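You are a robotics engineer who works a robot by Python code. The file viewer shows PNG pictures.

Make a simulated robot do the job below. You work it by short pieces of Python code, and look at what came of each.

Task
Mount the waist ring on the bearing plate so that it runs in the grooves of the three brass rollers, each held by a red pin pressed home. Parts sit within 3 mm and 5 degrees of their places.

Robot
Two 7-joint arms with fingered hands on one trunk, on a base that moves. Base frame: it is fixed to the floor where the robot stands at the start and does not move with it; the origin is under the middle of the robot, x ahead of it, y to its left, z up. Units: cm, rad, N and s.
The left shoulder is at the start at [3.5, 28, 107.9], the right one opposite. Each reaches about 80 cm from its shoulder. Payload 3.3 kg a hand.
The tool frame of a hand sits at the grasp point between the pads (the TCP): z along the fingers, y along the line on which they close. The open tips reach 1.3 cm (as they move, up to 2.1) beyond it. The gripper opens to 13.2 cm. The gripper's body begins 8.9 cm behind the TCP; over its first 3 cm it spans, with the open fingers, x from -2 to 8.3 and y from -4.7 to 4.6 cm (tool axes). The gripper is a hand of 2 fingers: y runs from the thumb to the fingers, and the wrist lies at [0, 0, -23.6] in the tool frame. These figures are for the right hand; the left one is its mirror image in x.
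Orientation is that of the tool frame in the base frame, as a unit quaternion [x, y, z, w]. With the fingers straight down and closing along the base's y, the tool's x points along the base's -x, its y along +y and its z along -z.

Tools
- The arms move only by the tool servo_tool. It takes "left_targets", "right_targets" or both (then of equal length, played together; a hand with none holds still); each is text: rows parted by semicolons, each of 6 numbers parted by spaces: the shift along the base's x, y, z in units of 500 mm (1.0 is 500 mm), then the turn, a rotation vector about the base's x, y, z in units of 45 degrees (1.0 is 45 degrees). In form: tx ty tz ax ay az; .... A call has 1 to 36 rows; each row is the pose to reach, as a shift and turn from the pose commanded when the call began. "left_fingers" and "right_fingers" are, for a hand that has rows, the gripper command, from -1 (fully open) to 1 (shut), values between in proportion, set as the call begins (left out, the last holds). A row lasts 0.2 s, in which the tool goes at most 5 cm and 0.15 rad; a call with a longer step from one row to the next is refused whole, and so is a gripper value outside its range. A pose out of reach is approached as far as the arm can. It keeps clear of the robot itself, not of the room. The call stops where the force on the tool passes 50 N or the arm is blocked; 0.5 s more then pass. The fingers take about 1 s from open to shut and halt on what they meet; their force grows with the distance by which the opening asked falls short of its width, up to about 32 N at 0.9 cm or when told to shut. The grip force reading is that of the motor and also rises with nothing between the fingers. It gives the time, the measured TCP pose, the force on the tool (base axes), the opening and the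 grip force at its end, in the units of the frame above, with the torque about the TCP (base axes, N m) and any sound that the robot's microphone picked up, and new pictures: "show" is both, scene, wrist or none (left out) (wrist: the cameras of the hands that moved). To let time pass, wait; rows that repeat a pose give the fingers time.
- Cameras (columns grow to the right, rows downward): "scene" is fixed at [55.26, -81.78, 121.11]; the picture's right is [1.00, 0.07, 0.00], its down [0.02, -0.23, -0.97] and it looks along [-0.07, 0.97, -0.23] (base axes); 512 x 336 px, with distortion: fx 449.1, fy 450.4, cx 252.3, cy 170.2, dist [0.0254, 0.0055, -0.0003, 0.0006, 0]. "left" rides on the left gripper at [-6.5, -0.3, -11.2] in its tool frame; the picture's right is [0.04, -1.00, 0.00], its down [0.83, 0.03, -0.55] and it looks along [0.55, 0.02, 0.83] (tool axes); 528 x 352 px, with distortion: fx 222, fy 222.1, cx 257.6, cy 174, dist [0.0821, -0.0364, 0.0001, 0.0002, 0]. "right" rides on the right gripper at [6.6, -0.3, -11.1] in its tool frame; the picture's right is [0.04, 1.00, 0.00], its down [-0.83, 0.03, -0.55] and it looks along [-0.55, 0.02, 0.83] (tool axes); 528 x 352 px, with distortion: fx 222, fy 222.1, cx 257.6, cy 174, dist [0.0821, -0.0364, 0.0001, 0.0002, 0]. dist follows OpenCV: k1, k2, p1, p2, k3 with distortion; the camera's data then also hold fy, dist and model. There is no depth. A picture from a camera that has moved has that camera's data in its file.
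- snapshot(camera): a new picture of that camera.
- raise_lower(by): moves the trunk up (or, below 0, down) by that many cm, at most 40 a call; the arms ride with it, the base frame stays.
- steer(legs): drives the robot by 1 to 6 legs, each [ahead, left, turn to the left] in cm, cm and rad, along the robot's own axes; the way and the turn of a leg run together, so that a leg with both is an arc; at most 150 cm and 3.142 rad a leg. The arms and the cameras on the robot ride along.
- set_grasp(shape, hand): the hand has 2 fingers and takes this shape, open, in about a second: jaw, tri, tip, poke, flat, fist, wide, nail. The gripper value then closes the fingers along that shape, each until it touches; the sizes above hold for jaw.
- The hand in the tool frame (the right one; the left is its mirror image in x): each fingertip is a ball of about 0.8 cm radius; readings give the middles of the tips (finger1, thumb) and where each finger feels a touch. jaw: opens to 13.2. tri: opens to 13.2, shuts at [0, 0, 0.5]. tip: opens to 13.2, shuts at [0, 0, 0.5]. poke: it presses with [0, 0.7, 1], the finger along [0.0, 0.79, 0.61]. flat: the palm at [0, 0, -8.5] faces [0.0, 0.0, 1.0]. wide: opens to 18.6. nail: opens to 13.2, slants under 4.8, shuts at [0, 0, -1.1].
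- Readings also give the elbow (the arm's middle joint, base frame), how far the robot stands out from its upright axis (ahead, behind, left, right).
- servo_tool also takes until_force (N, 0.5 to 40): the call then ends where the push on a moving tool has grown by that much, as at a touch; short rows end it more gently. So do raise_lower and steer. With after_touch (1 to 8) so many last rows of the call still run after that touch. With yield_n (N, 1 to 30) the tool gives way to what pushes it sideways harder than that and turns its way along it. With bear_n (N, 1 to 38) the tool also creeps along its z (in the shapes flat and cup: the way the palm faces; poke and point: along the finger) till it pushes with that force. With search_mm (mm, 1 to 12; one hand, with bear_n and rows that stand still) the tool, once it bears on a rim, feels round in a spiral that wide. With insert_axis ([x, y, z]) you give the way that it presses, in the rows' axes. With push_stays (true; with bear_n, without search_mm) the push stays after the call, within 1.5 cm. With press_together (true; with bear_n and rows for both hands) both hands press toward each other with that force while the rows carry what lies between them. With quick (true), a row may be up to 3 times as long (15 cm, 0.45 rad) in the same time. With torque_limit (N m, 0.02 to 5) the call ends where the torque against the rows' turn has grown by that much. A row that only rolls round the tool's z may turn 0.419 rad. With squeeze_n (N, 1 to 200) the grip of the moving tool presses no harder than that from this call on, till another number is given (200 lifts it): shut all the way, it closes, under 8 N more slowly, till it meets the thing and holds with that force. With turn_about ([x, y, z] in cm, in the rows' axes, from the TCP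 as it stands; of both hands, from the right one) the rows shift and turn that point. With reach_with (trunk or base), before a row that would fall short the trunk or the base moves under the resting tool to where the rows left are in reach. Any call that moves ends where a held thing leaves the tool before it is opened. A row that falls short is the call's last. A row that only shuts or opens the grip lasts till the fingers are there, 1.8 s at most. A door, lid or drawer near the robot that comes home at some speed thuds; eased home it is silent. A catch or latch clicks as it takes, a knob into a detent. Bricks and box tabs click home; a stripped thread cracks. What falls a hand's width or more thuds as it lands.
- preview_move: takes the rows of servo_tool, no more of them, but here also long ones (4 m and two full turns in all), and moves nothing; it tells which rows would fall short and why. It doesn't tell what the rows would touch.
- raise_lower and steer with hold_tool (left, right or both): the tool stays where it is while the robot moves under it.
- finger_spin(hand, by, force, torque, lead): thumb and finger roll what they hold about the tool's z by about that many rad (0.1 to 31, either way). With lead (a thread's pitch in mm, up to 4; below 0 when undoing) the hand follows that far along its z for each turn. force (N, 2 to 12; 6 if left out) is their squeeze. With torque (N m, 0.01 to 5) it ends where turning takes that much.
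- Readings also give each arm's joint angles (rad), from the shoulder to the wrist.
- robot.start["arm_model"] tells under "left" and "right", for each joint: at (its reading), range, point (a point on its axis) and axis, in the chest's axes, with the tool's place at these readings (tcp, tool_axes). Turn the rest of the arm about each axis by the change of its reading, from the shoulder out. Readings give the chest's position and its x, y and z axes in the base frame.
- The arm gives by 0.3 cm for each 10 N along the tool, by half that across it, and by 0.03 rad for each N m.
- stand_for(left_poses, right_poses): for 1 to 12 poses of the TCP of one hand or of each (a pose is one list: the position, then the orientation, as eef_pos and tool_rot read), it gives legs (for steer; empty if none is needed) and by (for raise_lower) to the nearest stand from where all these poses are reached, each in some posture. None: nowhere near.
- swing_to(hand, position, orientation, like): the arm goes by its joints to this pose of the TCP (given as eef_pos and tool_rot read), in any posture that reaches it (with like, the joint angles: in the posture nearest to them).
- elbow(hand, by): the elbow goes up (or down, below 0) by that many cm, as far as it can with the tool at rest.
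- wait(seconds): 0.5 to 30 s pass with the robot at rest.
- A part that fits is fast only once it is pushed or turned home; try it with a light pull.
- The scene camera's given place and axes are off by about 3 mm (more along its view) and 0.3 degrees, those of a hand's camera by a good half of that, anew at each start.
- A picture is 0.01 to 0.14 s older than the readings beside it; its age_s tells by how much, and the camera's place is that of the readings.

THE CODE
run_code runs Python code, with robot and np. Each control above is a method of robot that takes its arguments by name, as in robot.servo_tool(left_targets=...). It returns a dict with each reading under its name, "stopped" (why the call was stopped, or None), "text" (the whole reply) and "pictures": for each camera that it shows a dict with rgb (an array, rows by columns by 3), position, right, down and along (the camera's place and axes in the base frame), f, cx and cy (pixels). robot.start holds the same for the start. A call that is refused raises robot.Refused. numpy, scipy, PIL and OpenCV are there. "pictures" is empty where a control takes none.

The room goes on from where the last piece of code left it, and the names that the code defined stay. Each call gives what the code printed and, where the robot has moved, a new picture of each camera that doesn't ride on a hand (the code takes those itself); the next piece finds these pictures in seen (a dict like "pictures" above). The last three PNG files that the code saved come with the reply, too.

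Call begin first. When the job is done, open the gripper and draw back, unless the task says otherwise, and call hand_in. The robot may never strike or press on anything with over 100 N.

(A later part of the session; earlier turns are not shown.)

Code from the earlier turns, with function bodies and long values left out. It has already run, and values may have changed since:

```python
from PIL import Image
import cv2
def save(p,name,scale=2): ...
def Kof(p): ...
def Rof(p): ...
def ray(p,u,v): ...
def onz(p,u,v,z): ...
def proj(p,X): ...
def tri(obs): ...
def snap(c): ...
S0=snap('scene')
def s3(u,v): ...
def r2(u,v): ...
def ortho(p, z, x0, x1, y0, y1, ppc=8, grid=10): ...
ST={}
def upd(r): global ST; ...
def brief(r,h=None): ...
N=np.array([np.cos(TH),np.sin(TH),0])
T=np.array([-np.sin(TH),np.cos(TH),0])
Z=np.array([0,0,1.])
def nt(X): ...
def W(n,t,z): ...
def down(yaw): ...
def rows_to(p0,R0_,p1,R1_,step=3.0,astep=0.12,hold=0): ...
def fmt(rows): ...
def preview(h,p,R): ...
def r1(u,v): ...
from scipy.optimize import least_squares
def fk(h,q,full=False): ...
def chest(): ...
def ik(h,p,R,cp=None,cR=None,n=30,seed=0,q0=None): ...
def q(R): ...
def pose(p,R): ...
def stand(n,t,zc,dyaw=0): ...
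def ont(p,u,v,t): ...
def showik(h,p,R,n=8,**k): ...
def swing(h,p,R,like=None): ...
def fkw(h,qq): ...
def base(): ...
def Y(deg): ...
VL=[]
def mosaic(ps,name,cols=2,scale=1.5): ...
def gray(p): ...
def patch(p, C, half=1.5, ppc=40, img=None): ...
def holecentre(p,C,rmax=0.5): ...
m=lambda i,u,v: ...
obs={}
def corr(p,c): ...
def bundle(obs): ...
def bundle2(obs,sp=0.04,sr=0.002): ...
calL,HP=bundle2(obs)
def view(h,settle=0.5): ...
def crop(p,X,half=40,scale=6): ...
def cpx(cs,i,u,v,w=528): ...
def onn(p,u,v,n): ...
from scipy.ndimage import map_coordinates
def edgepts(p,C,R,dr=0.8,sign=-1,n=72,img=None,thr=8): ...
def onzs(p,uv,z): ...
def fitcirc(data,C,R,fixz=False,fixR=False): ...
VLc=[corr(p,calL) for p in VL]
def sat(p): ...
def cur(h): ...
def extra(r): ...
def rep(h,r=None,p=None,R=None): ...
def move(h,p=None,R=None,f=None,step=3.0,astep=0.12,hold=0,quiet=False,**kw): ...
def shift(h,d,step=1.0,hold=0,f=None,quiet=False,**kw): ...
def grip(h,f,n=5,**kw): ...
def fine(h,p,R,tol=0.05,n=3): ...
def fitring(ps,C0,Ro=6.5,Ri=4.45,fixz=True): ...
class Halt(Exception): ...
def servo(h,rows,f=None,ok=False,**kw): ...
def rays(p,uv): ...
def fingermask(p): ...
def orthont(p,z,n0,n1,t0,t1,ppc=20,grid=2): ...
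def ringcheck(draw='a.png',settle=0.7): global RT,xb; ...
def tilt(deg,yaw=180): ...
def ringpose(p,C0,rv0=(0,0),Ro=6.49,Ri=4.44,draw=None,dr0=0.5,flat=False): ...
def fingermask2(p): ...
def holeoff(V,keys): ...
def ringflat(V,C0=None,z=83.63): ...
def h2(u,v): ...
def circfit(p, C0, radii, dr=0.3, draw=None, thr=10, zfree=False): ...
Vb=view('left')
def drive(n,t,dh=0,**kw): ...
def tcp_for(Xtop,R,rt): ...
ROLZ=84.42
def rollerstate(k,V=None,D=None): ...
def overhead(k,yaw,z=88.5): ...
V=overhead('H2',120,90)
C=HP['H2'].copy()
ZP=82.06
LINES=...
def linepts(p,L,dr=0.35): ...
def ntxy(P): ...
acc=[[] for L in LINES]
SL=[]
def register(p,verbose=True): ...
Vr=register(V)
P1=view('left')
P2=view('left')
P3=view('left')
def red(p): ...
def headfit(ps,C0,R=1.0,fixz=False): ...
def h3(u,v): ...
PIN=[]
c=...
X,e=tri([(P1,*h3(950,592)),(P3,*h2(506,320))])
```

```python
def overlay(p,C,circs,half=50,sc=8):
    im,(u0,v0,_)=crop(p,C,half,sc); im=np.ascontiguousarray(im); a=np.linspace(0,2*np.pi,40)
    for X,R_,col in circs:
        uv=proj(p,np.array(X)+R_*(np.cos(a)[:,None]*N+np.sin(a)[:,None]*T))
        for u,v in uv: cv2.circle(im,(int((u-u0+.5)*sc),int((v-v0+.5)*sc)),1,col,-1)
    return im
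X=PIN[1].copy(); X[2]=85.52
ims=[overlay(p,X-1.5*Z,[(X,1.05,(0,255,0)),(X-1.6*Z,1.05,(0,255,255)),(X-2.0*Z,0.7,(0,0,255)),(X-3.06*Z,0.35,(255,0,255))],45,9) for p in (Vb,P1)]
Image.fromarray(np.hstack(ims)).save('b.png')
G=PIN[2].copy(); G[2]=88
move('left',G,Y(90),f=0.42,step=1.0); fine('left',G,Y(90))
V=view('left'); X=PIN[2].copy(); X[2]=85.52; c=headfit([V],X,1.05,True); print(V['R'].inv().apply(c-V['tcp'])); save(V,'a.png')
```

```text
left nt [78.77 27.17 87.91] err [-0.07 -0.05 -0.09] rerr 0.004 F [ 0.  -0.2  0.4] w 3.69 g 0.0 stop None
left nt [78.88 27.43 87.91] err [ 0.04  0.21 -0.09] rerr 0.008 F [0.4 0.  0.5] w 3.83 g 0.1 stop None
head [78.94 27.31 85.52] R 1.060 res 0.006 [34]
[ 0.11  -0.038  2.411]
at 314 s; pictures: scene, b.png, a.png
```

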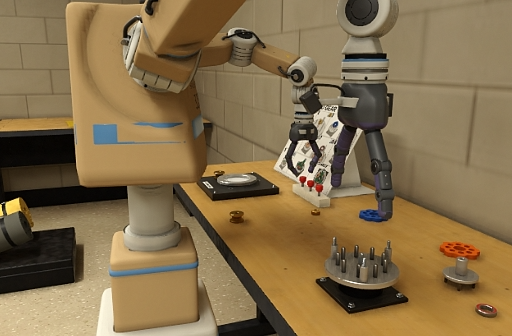

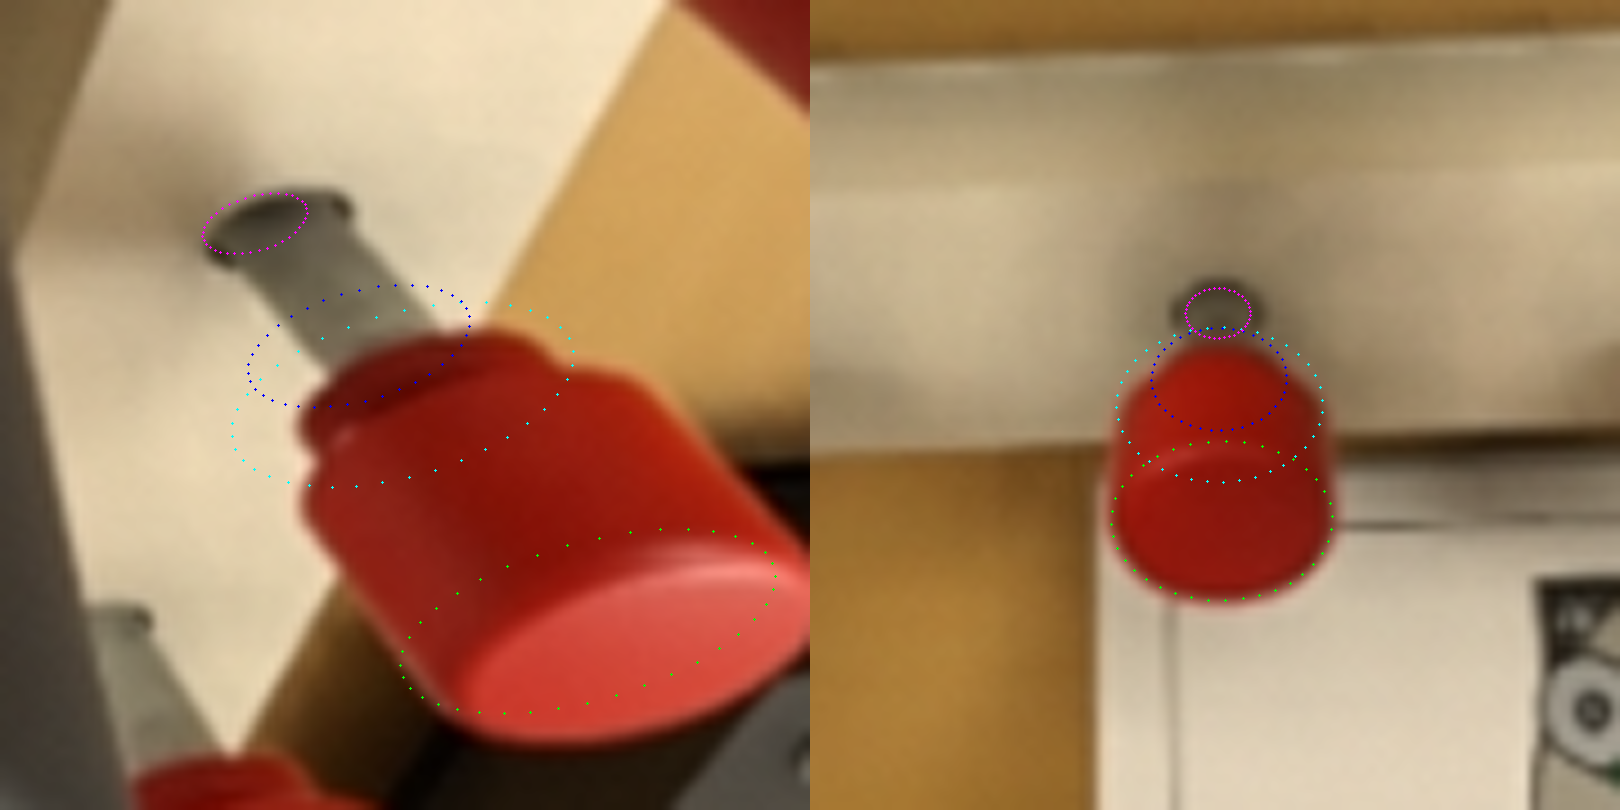

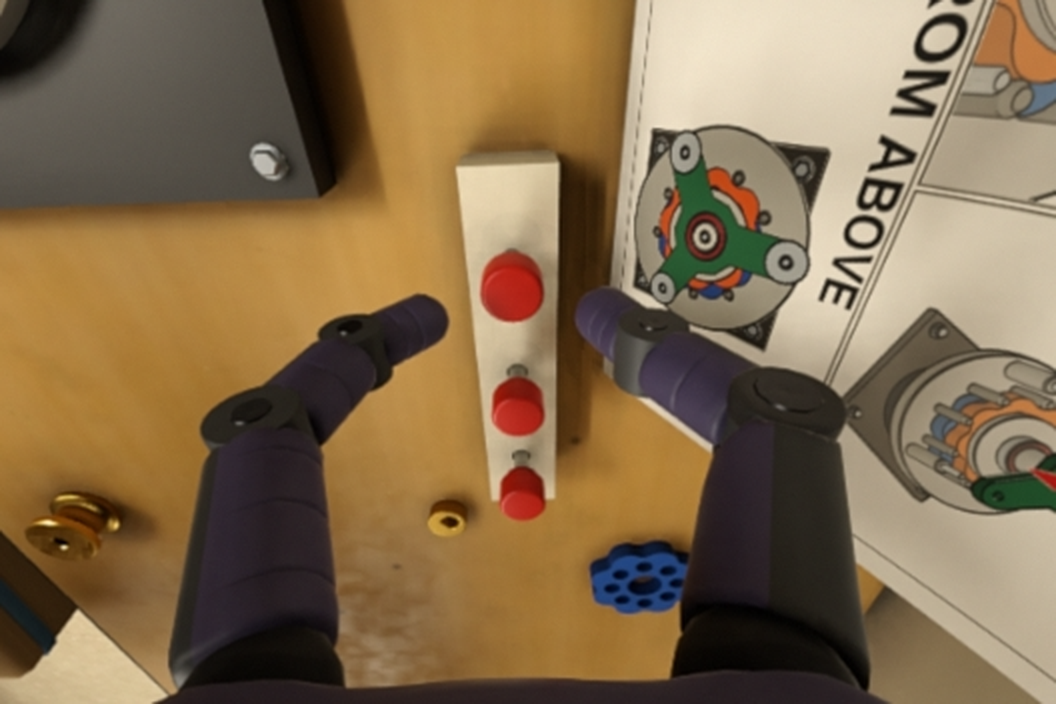

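```python
def centre_on(fit,z,R_,tol=0.06,n=4):
    for i in range(n):
        V=view('left'); c=fit(V); e=np.r_[(c-V['tcp'])[:2],z-V['tcp'][2]]; print('  err',nt(e).round(2))
        if np.linalg.norm(e[:2])<tol and abs(e[2])<0.12: break
        if i<n-1: shift('left',e*(1 if np.linalg.norm(e)>0.4 else 0.6),step=0.5 if np.linalg.norm(e)>1 else 0.1,hold=1,quiet=True)
    return V,c
X=PIN[2].copy(); X[2]=85.55
V,c=centre_on(lambda V:headfit([V],X,1.06,True),85.42,Y(90),n=5)
Va=V
grip('left',1,n=6,squeeze_n=16)
V=view('left'); c=headfit([V],X,1.06,True); print(V['R'].inv().apply(c-V['tcp']),ST['left_mean force'])
Image.fromarray(np.hstack([crop(p,X,50,7)[0] for p in (Va,V)])).save('a.png')
```

```text
head [78.94 27.32 85.55] R 1.057 res 0.009 [34]
  err [ 0.06 -0.08 -2.51]
head [78.92 27.26 85.55] R 1.081 res 0.005 [34]
  err [-0.01 -0.09 -0.18]
head [78.8  27.19 85.55] R 1.072 res 0.006 [34]
  err [-0.12 -0.08  0.02]
head [78.92 27.24 85.55] R 1.071 res 0.006 [34]
  err [0.02 0.07 0.02]
head [78.91 27.24 85.55] R 1.072 res 0.004 [34]
  err [0.02 0.07 0.02]
left nt [78.89 27.17 85.39]   F [-0.5  0.  -0.4] w 1.9 g 15.7 stop None
  tips [[-0.01, 1.5, 0.4], [0.03, -1.72, 0.33]] [('left_touch', [[-0.14, 1.01, 0.51], [-0.07, -1.19, 0.36]])]
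head [79.02 27.26 85.55] R 1.086 res 0.002 [19]
[-0.086 -0.132 -0.156] [0.0, 0.08, -0.16]
at 322 s; pictures: scene, a.png
```

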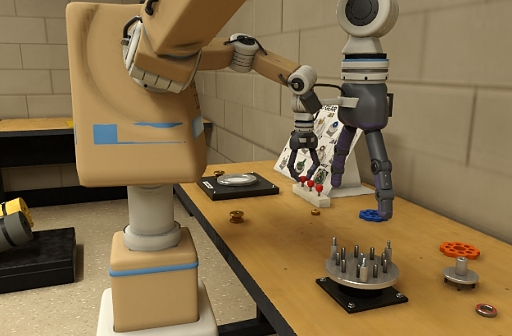

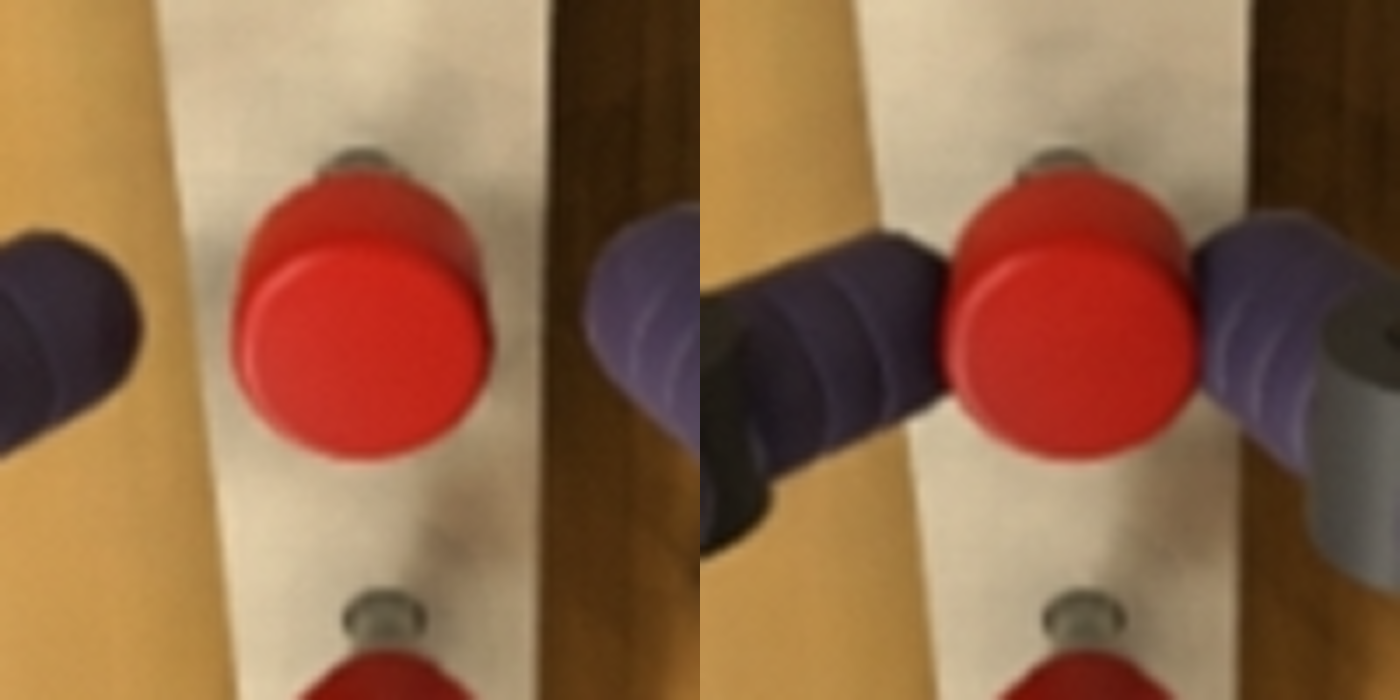

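```python
shift('left',4.0*Z,step=0.25,until_force=8)
V=view('left'); print(ST['left_mean force'],ST.get('left_touch'),ST['left_width']); save(V,'a.png')
Image.fromarray(crop(V,V['tcp']-2*Z,45,10)[0]).save('b.png'); print(crop(V,V['tcp']-2*Z,45,10)[1])
S=snap('scene'); Image.fromarray(crop(S,V['tcp']-2*Z,24,20)[0]).save('c.png')
```

```text
left nt [78.94 27.28 89.4 ]   F [ 0.  -0.2  0.2] w 1.9 g 15.7 stop None
[-0.1, 0.29, -0.36] [[-0.09, 1.03, 0.48], [-0.12, -1.14, 0.4]] 1.84
(210, 103, 10)
at 327 s; pictures: scene, a.png, b.png, c.png
```

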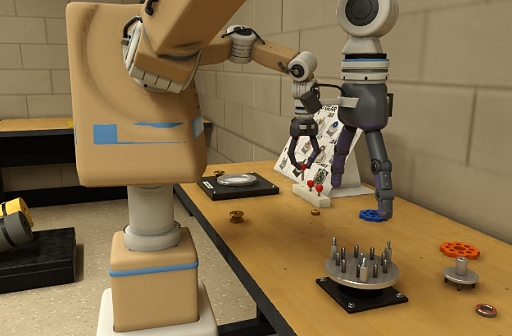

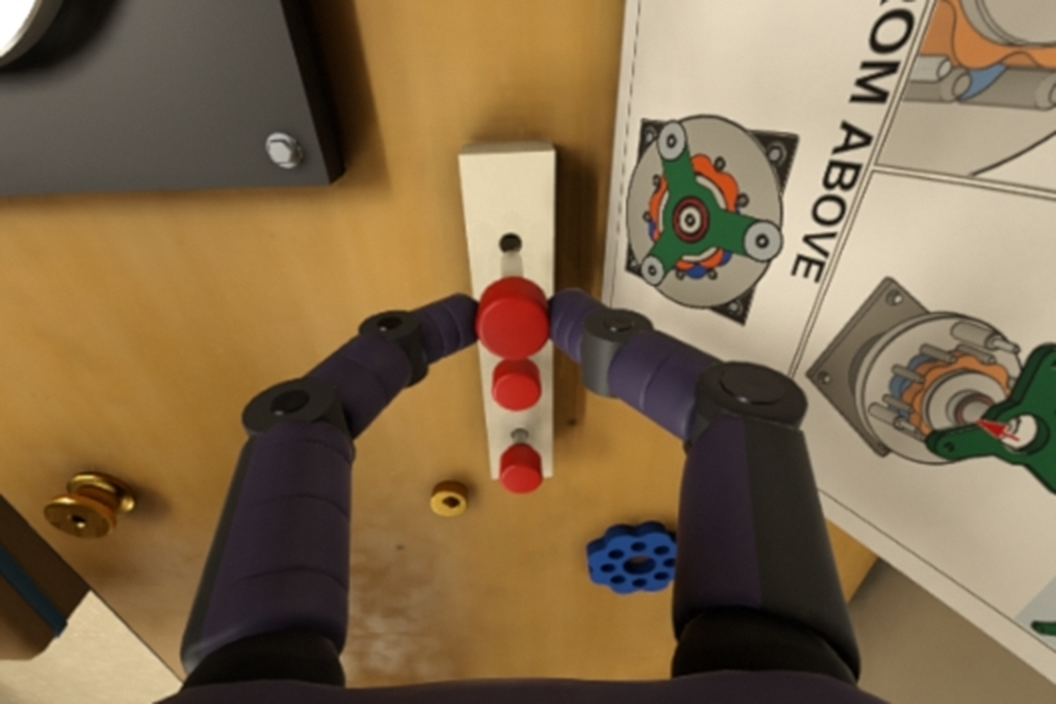

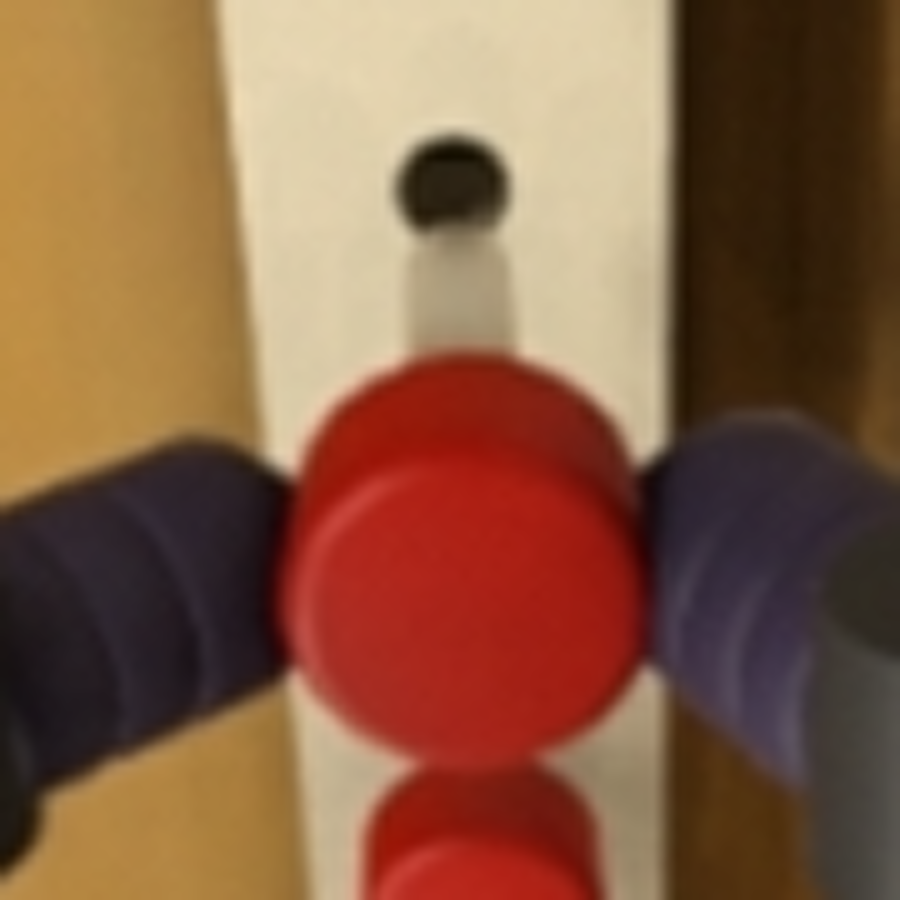

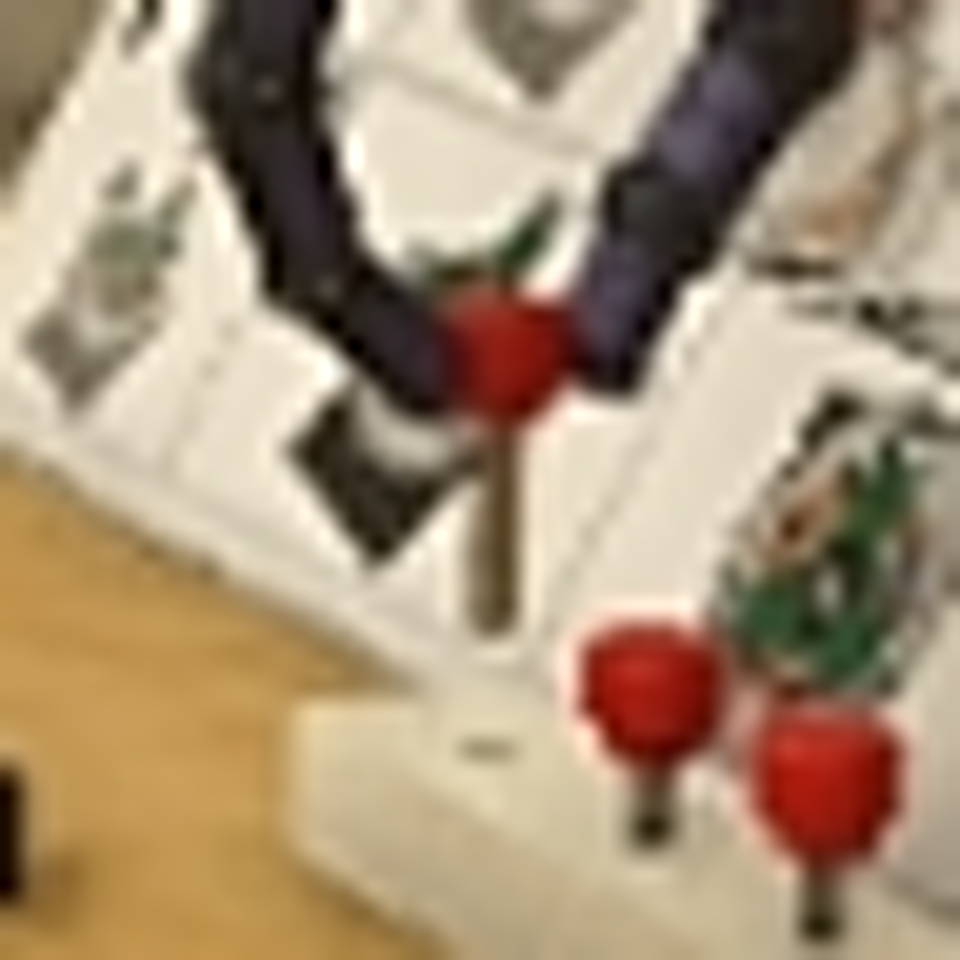

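```python
move('left',W(76,29,92),Y(90),step=1.0)
R_=Y(120)
move('left',W(59,50,91.5),R_,step=1.5,astep=0.07)
V=view('left'); print(ST['left_joint angles'],ST.get('left_touch'))
def overlay_tool(p,Ct,circs,half=40,sc=12):
    im,(u0,v0,_)=crop(p,p['tcp']+p['R'].apply(Ct),half,sc); im=np.ascontiguousarray(im); a=np.linspace(0,2*np.pi,40)
    for X,R_,col in circs:
        uv=proj(p,p['tcp']+p['R'].apply(np.array(X)+R_*np.c_[np.cos(a),np.sin(a),0*a]))
        for u,v in uv: cv2.circle(im,(int((u-u0+.5)*sc),int((v-v0+.5)*sc)),1,col,-1)
    print('crop',u0,v0,sc)
    return im
def pinmodel(hx,hy,tx,ty,ztop=-0.16,L=5.29):
    h=np.array([hx,hy,ztop]); t=np.array([tx,ty,ztop+L]); f=lambda s:h+(t-h)*s/L
    return [(f(0.08),1.08,(0,255,0)),(f(1.3),1.08,(0,255,255)),(f(L-0.15),0.4,(255,0,255)),(f(L),0.28,(0,128,255))]
Image.fromarray(overlay_tool(V,[0,0,2],pinmodel(-0.09,-0.13,-0.05,0.0))).save('b.png'); save(V,'a.png')
```

```text
left nt [75.86 29.1  92.02] err [-0.14  0.1   0.02] rerr 0.003 F [-0.5 -0.8  0. ] w 1.84 g 15.7 stop None
left nt [59.27 49.96 91.34] err [ 0.27 -0.04 -0.16] rerr 0.010 F [-0.2 -0.  -0.4] w 1.85 g 16.5 stop None
[2.328, 1.494, -2.386, 1.883, -1.485, 0.017, -0.583] [[-0.1, 1.0, 0.45], [-0.11, -1.11, 0.45]]
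crop 215 108 12
at 333 s; pictures: scene, b.png, a.png
```

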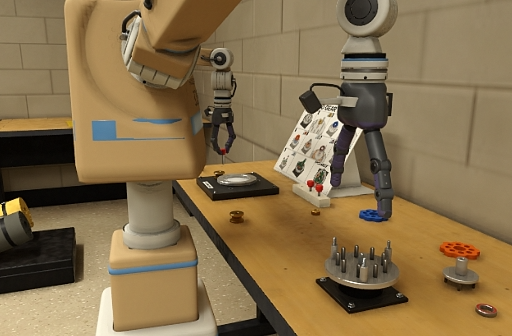

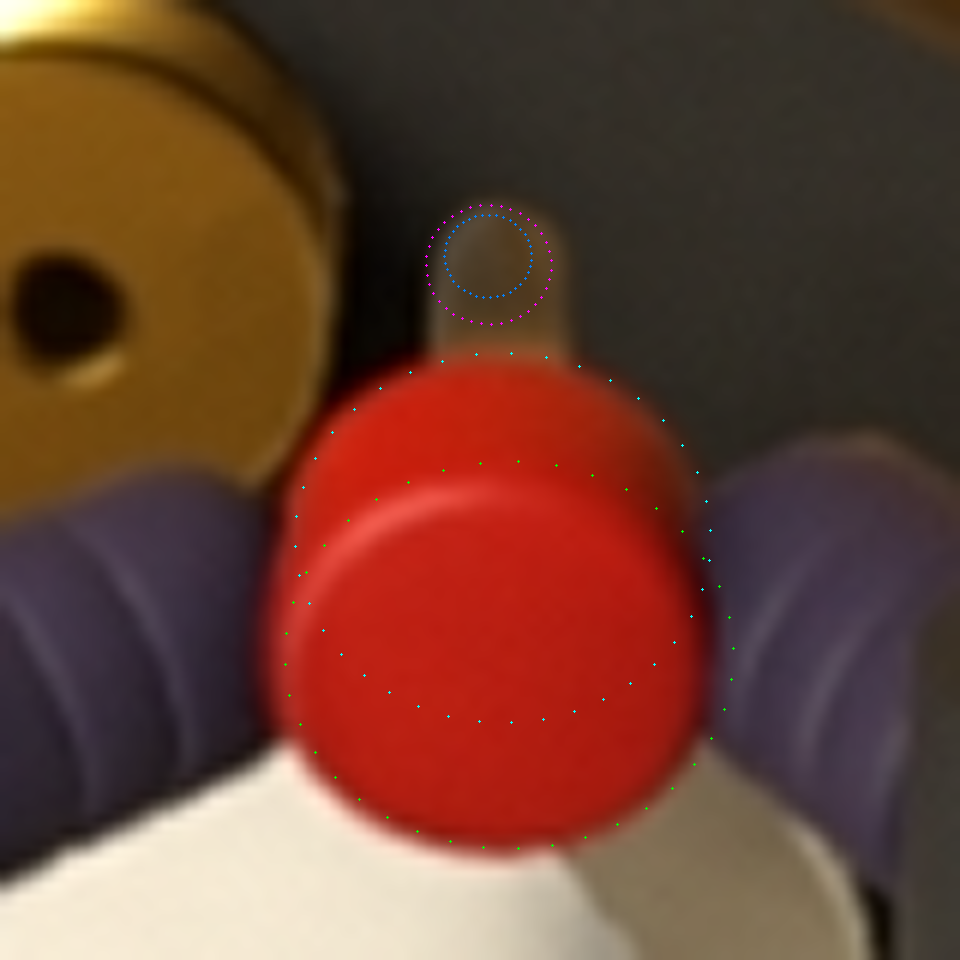

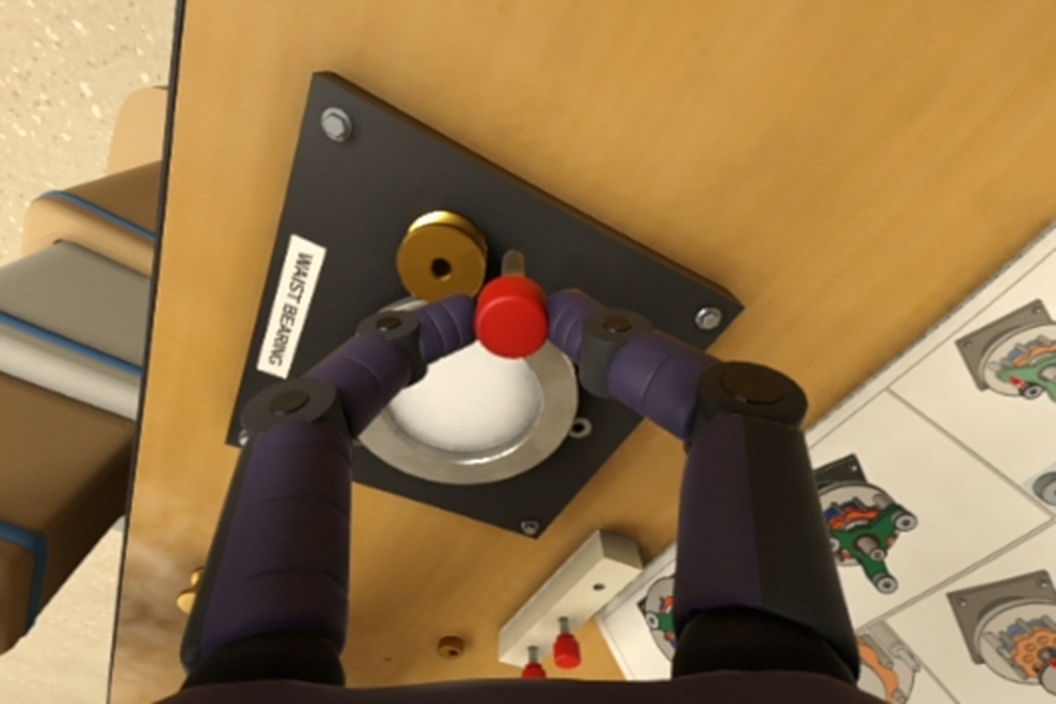

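```python
TIP=np.array([-0.07,-0.05,5.13])
r=upd(robot.elbow(hand='left',by=-5)); print(r['left_joint angles'],extra(r))
def fingermask2(p):
    a=cv2.GaussianBlur(np.asarray(p['rgb']).astype(np.float32),(0,0),1.0)
    m=(a[...,2]>a[...,1]*1.08)|((a[...,1]<0.33*a[...,0])&(a[...,0]>60))
    return cv2.dilate(m.astype(np.uint8),np.ones((7,7),np.uint8))>0
V=register(view('left')); D=[]
RH=HP['H2']+W(0.12,0.08,0); RH[2]=ROLZ
RH=circfit(V,RH,[(1.87,'all'),(0.45,'all')],draw=D); print('roller-hole',nt(RH-HP['H2']))
tp=RH+0.9*Z
move('left',tcp_for(tp,R_,TIP),R_,step=0.7); fine('left',tcp_for(tp,R_,TIP),R_); print(ST['left_joint angles'])
V=view('left')
def showpin(V,X,name='b.png',extra_=[]):
    Xt=V['R'].inv().apply(X-V['tcp'])
    Image.fromarray(overlay_tool(V,[0,0,4],[(TIP-[0,0,0.15],0.4,(255,0,255)),(Xt,0.5,(0,255,0)),(Xt,1.87,(0,255,0)),(TIP*[1,1,0]+[0,0,Xt[2]],0.05,(255,255,0))]+extra_,40,12)).save(name)
    print('bore in tool',Xt.round(2),'tip',TIP)
showpin(V,RH); Image.fromarray(D[0]).save('a.png')
```

```text
[2.328, 1.494, -2.386, 1.883, -1.485, 0.017, -0.583] ['left hand out of reach, approached as far as the arm can: row 1']
  reg [-0.03 -0.04 -0.05] [-1.   0.4  0.9] [63, 46, 41, 0, 24, 24, 0, 4] res 0.005
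circ [57.04 47.67 84.42] R [1.902 0.414] res 0.018 101
roller-hole [0.096 0.177 2.364]
  !! ['left hand out of reach, approached as far as the arm can: row 3 (row 3: joint 3, 5 at its end (1 is at the shoulder); short by 0.8 cm and 0.0 rad)']
left nt [58.55 48.8  91.09]   F [ 0.4  0.2 -0.3] w 1.89 g 16.0 stop None
Traceback (most recent call last):
  File "code61", line 12, in <module>
    move('left',tcp_for(tp,R_,TIP),R_,step=0.7); fine('left',tcp_for(tp,R_,TIP),R_); print(ST['left_joint angles'])
    ~~~~^^^^^^^^^^^^^^^^^^^^^^^^^^^^^^^^^^^^^^^
  File "code27", line 22, in move
    r=servo(h,rows,f,**kw)
  File "code32", line 10, in servo
    rep(h,r); raise Halt(txt)
              ^^^^^^^^^^^^^^^
Halt: left hand out of reach, approached as far as the arm can: row 3 (row 3: joint 3, 5 at its end (1 is at the shoulder); short by 0.8 cm and 0.0 rad)
at 336 s; pictures: scene
```

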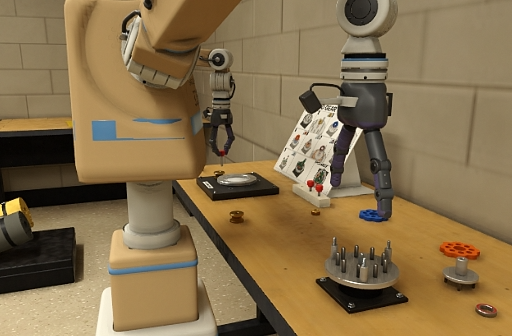

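```python
tg={'H2':(W(57,47.5,90),120),'H1':(W(57,33.9,90),180),'H3':(W(68.8,40.7,90),180),'pin1':(W(78.9,16.2,86),90),'pin2':(W(78.9,21.7,90),90)}
q0=np.array([1.8,0.6,-2.1,1.7,-1.1,0.1,0])
for st in [(28,8,-0.1),(24,14,0),(22,10,-0.2)]:
    cp,cR=stand(st[0],st[1],122.9,st[2]); print(st)
    for k,(p,yw) in tg.items():
        o=ik('left',p,Y(yw),cp,cR,n=1,q0=q0); print('  ',k,[(round(a,2),b.round(2).tolist()) for a,b,c in o])
```

```text
(28, 8, -0.1)
   H2 [(0.05, [1.92, 1.39, -2.01, 2.3, -1.42, -0.07, -0.06])]
   H1 [(0.08, [1.97, 0.79, -2.15, 2.43, -1.17, -0.1, 1.65])]
   H3 [(0.26, [1.94, 0.89, -2.13, 1.85, -1.21, 0.09, 1.03])]
   pin1 [(0.31, [1.68, -0.09, -2.18, 0.79, -1.13, 0.45, -0.5])]
   pin2 [(0.33, [1.82, 0.13, -2.15, 1.09, -1.14, 0.41, -0.47])]
(24, 14, 0)
   H2 [(0.26, [1.96, 0.9, -2.13, 2.1, -1.21, 0.02, 0.1])]
   H1 [(0.36, [1.93, 0.43, -2.08, 2.09, -1.1, 0.05, 1.6])]
   H3 [(0.33, [1.88, 0.46, -2.12, 1.49, -1.14, 0.25, 1.02])]
   pin1 []
   pin2 []
(22, 10, -0.2)
   H2 [(0.06, [1.94, 1.37, -2.03, 2.18, -1.4, -0.05, -0.06])]
   H1 [(0.23, [1.96, 0.84, -2.13, 2.28, -1.19, -0.04, 1.57])]
   H3 [(0.26, [1.92, 0.88, -2.13, 1.68, -1.21, 0.14, 0.97])]
   pin1 []
   pin2 [(0.22, [1.76, 0.03, -2.34, 0.69, -1.11, 0.65, -0.6])]
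at 336 s; pictures: none, as the robot has not moved
```

```python
move('left',W(60.5,49,92),R_,step=0.7,ok=True)
drive(24,15,0); rep('left'); print(ST['left_joint angles'],nt(ST['right_eef_pos']))
p=cur('left')[0]
move('left',W(57,48,92),R_,step=1.5,astep=0.07); print(ST['left_joint angles'])
tp=RH+0.8*Z
move('left',tcp_for(tp,R_,TIP),R_,step=0.5); fine('left',tcp_for(tp,R_,TIP),R_); print(ST['left_joint angles'])
V=view('left')
def showpin(V,X,name='b.png',extra_=[]):
    Xt=V['R'].inv().apply(X-V['tcp'])
    Image.fromarray(overlay_tool(V,[0,0,4],[(TIP-[0,0,0.15],0.4,(255,0,255)),(Xt,0.5,(0,255,0)),(Xt,1.87,(0,255,0)),(TIP*[1,1,0]+[0,0,Xt[2]],0.05,(255,255,0))]+extra_,40,12)).save(name)
    print('bore in tool',Xt.round(2),'tip',TIP)
c=circfit(V,RH,[(1.87,'all')]); showpin(V,c)
```

```text
left nt [60.43 49.04 91.89] err [-0.07  0.04 -0.11] rerr 0.002 F [-0.3 -0.2 -0.1] w 1.89 g 16.0 stop None
base [24.164 15.884  0.004] None []
left nt [51.77 67.79 91.96]   F [ 0.2 -0.5  0.5] w 1.89 g 16.0 stop None
[2.356, 1.435, -2.435, 1.869, -1.443, 0.061, -0.555] [ 51.674 -27.421 103.53 ]
left nt [56.97 48.07 91.94] err [-0.03  0.07 -0.06] rerr 0.007 F [-0.  -0.8 -1. ] w 1.87 g 15.7 stop None
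[2.021, 0.845, -2.19, 2.131, -1.176, 0.082, 0.171]
left nt [57.17 47.65 90.4 ] err [0.14 0.06 0.05] rerr 0.006 F [-0.7 -0.1 -0.4] w 1.87 g 16.5 stop None
left nt [57.08 47.45 90.52] err [ 0.05 -0.14  0.17] rerr 0.004 F [0.  0.3 0.3] w 1.87 g 15.8 stop None
[1.97, 0.822, -2.19, 2.114, -1.154, 0.047, 0.175]
circ [57.11 47.52 84.42] R [1.909] res 0.020 46
crop 215 96 12
bore in tool [-0.05 -0.04  6.09] tip [-0.07 -0.05  5.13]
at 346 s; pictures: scene, b.png
```

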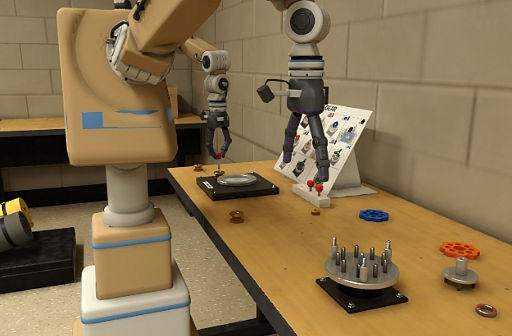

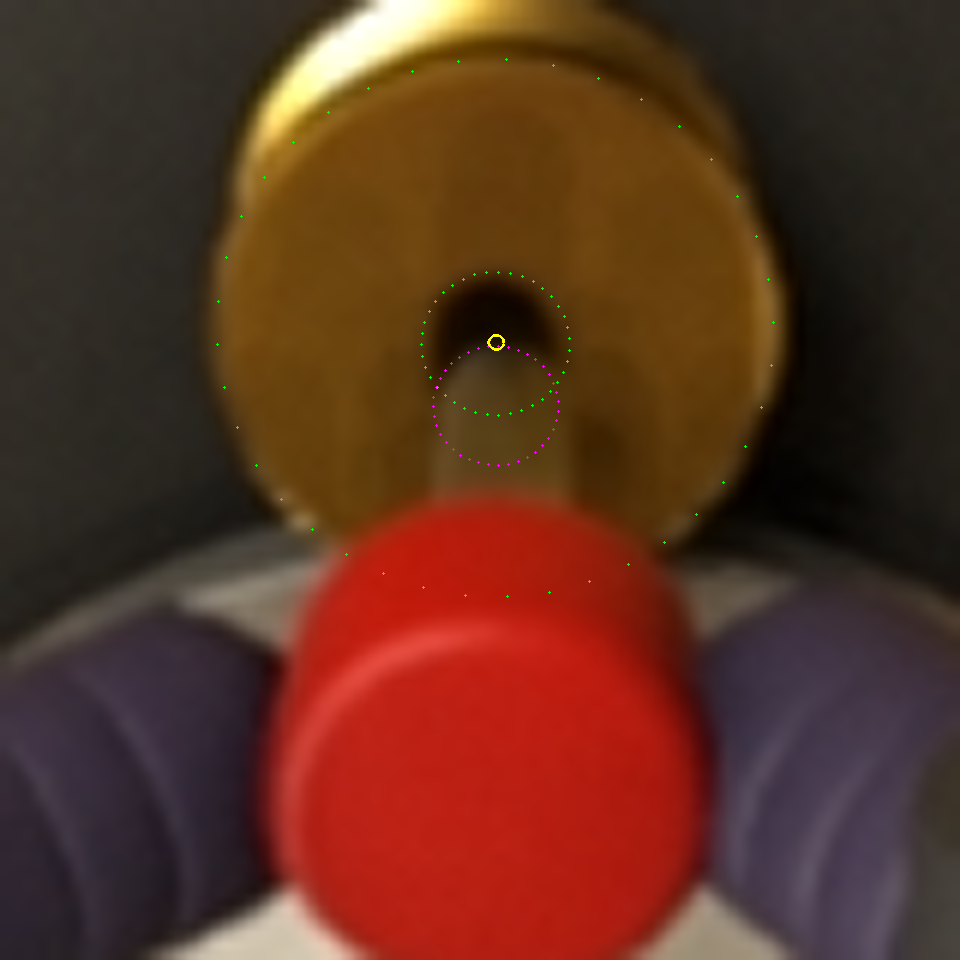

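```python
shift('left',-0.7*Z,step=0.12,until_force=3)
V=view('left'); c=circfit(V,RH,[(1.89,'all')]); showpin(V,c,'a.png')
e=c-(V['tcp']+V['R'].apply(TIP)); print('tip->bore',nt(e))
if np.linalg.norm(e[:2])<0.13:
    shift('left',-2.2*Z,step=0.12,until_force=3)
    V=register(view('left')); c=circfit(V,RH,[(1.89,'all')]); showpin(V,c); print('roller-hole',nt(c-HP['H2']),'tip z',(V['tcp']+V['R'].apply(TIP))[2],ST['left_mean force'])
```

```text
left nt [57.06 47.57 89.71]   F [ 0.2 -0.8 -0.5] w 1.87 g 15.4 stop None
circ [56.97 47.74 84.42] R [1.909] res 0.018 45
crop 215 96 12
bore in tool [-0.21  0.    5.3 ] tip [-0.07 -0.05  5.13]
tip->bore [-0.116  0.095 -0.167]
at 348 s; pictures: scene, a.png
```

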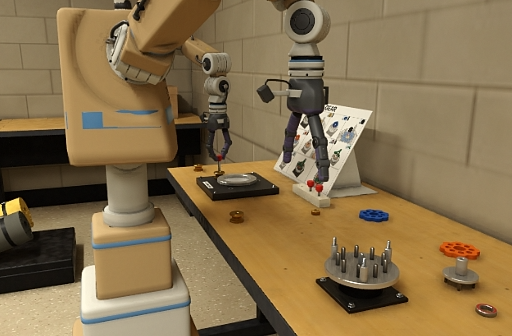

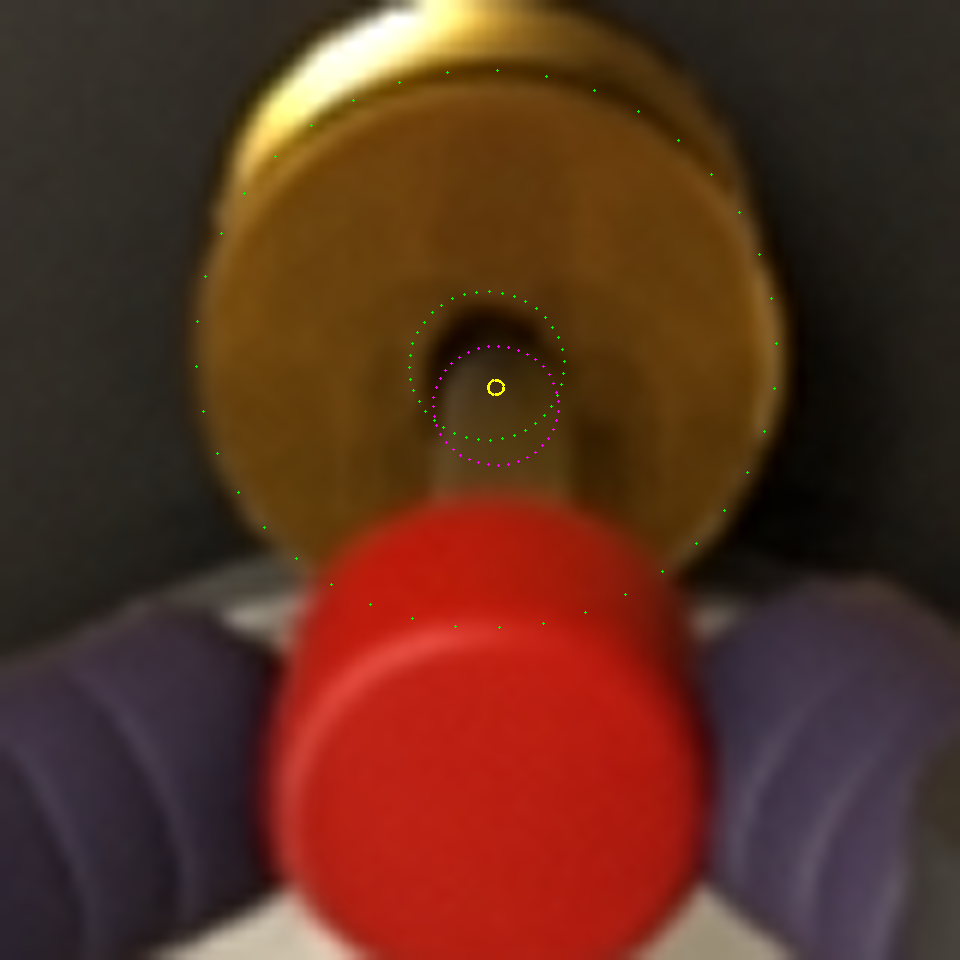

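```python
shift('left',W(-0.08,0.03,0),step=0.05,hold=1)
V=view('left'); showpin(V,c,'a.png')
shift('left',-2.1*Z,step=0.1,until_force=3)
V=register(view('left')); c=circfit(V,RH,[(1.89,'far')]); showpin(V,c); print('roller-hole',nt(c-HP['H2']),'tip',nt(V['tcp']+V['R'].apply(TIP)),ST['left_mean force'])
```

```text
left nt [57.   47.58 89.76]   F [ 0.2  0.1 -0.6] w 1.87 g 15.9 stop None
crop 215 96 12
bore in tool [-0.16 -0.04  5.34] tip [-0.07 -0.05  5.13]
left nt [56.98 47.41 87.81]   F [ 0.2 -1.3 -1.4] w 1.87 g 16.0 stop None
  reg [-0.05 -0.06  0.09] [-0.5  0.  -1.1] [47, 36, 46, 0, 22, 14, 0, 4] res 0.005
circ [57.08 47.67 84.42] R [1.897] res 0.011 12
crop 214 97 12
bore in tool [-0.18 -0.19  3.35] tip [-0.07 -0.05  5.13]
roller-hole [0.135 0.171 2.364] tip [57.015 47.503 82.643] [0.39, -0.17, -0.13]
at 355 s; pictures: scene, a.png, b.png
```

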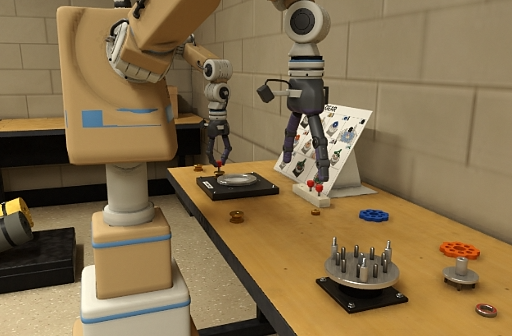

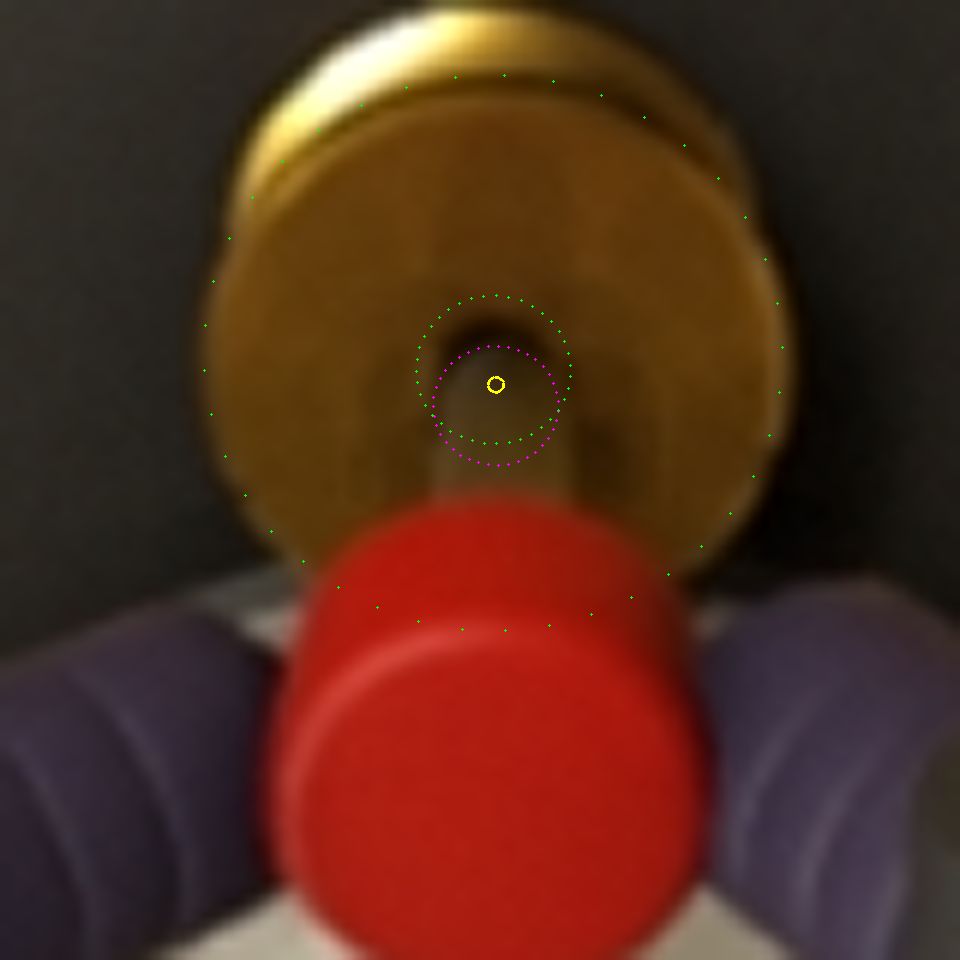

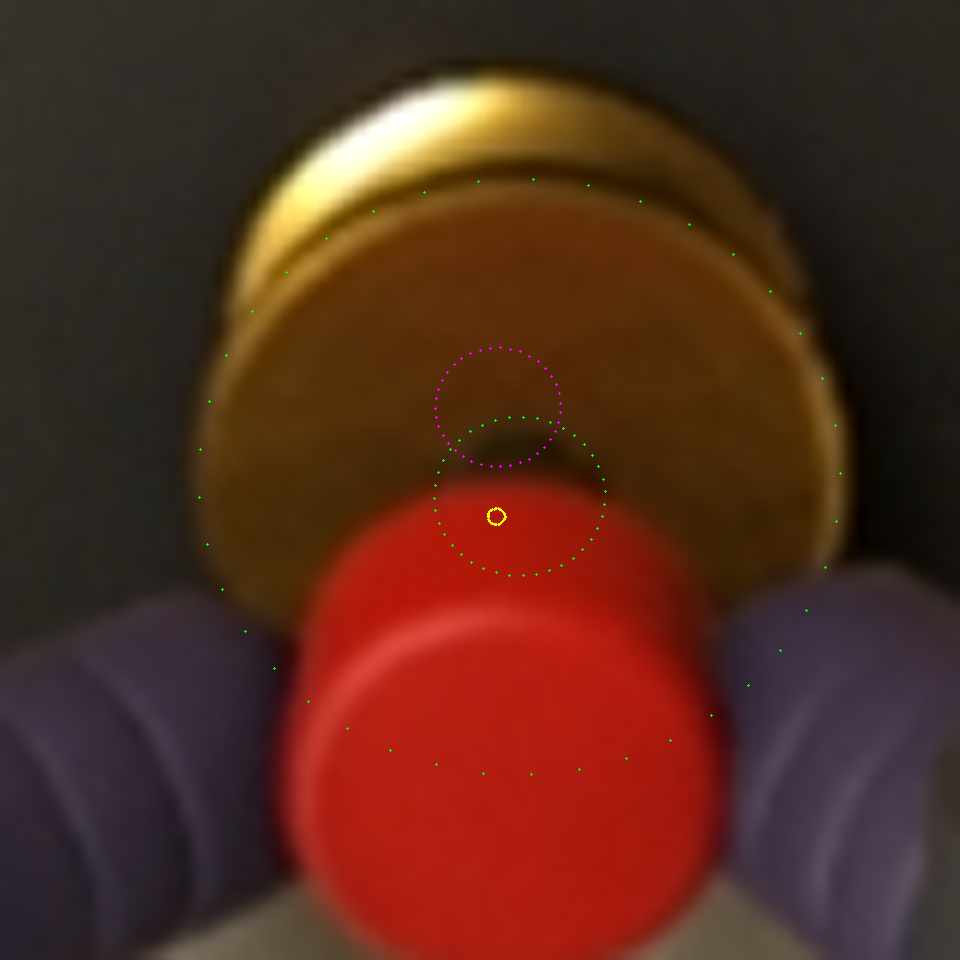

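```python
def rolleronpin(k,c0,name='b.png'):
    V=register(view('left'),False); c=circfit(V,c0,[(1.89,'far')],dr=0.25); c2=circfit(V,c,[(1.89,'all')],dr=0.18)
    Xt=V['R'].inv().apply(HP[k]+(ROLZ-ZP)*Z-V['tcp'])
    Image.fromarray(overlay_tool(V,[0,0,2.5],[(Xt,1.88,(0,255,0))],45,10)).save(name)
    print('  roller-hole',nt(c-HP[k])[:2].round(2),nt(c2-HP[k])[:2].round(2),'tip(model)-hole',nt(V['tcp']+V['R'].apply(TIP)-HP[k]).round(2),'F',nt(ST['left_mean force']).round(1)); return V,(c+c2)/2
shift('left',-0.25*Z,step=0.1,until_force=3); V,c=rolleronpin('H2',c)
for i in range(3):
    e=(HP['H2']-c)*[1,1,0]
    if np.linalg.norm(e)<0.06: break
    shift('left',e*0.7,step=0.05,hold=1); V,c=rolleronpin('H2',c)
```

```text
left nt [56.92 47.8  87.52]   F [-0.1  0.6  0.2] w 1.86 g 15.8 stop None
circ [57.09 47.77 84.42] R [1.903] res 0.006 10
circ [57.08 47.75 84.42] R [1.907] res 0.017 33
crop 209 98 10
  roller-hole [0.14 0.27] [0.14 0.26] tip(model)-hole [-0.    0.38  0.31] F [-0.  -0.3  0.1]
left nt [56.86 47.24 87.46]   F [ 0.2 -0.2 -1.2] w 1.82 g 16.4 stop None
circ [56.93 47.5  84.42] R [1.906] res 0.007 11
circ [56.86 47.59 84.42] R [1.891] res 0.019 35
crop 208 101 10
  roller-hole [-0.02  0.01] [-0.08  0.1 ] tip(model)-hole [-0.06 -0.17  0.28] F [-0.2 -0.  -1.5]
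left nt [56.99 47.24 87.41]   F [ 0.2  0.2 -1.9] w 1.81 g 15.9 stop None
circ [56.9  47.57 84.42] R [1.894] res 0.008 12
circ [56.87 47.62 84.42] R [1.892] res 0.017 35
crop 210 101 10
  roller-hole [-0.04  0.07] [-0.08  0.13] tip(model)-hole [ 0.05 -0.18  0.23] F [ 0.1  0.7 -2.5]
left nt [57.08 47.14 87.49]   F [-0.8  0.5 -3. ] w 1.81 g 16.0 stop None
circ [56.93 47.52 84.42] R [1.903] res 0.005 13
circ [56.88 47.6  84.42] R [1.895] res 0.014 35
crop 211 101 10
  roller-hole [-0.02  0.02] [-0.06  0.11] tip(model)-hole [ 0.16 -0.25  0.3 ] F [-0.7  1.1 -2.4]
at 361 s; pictures: scene, b.png
```

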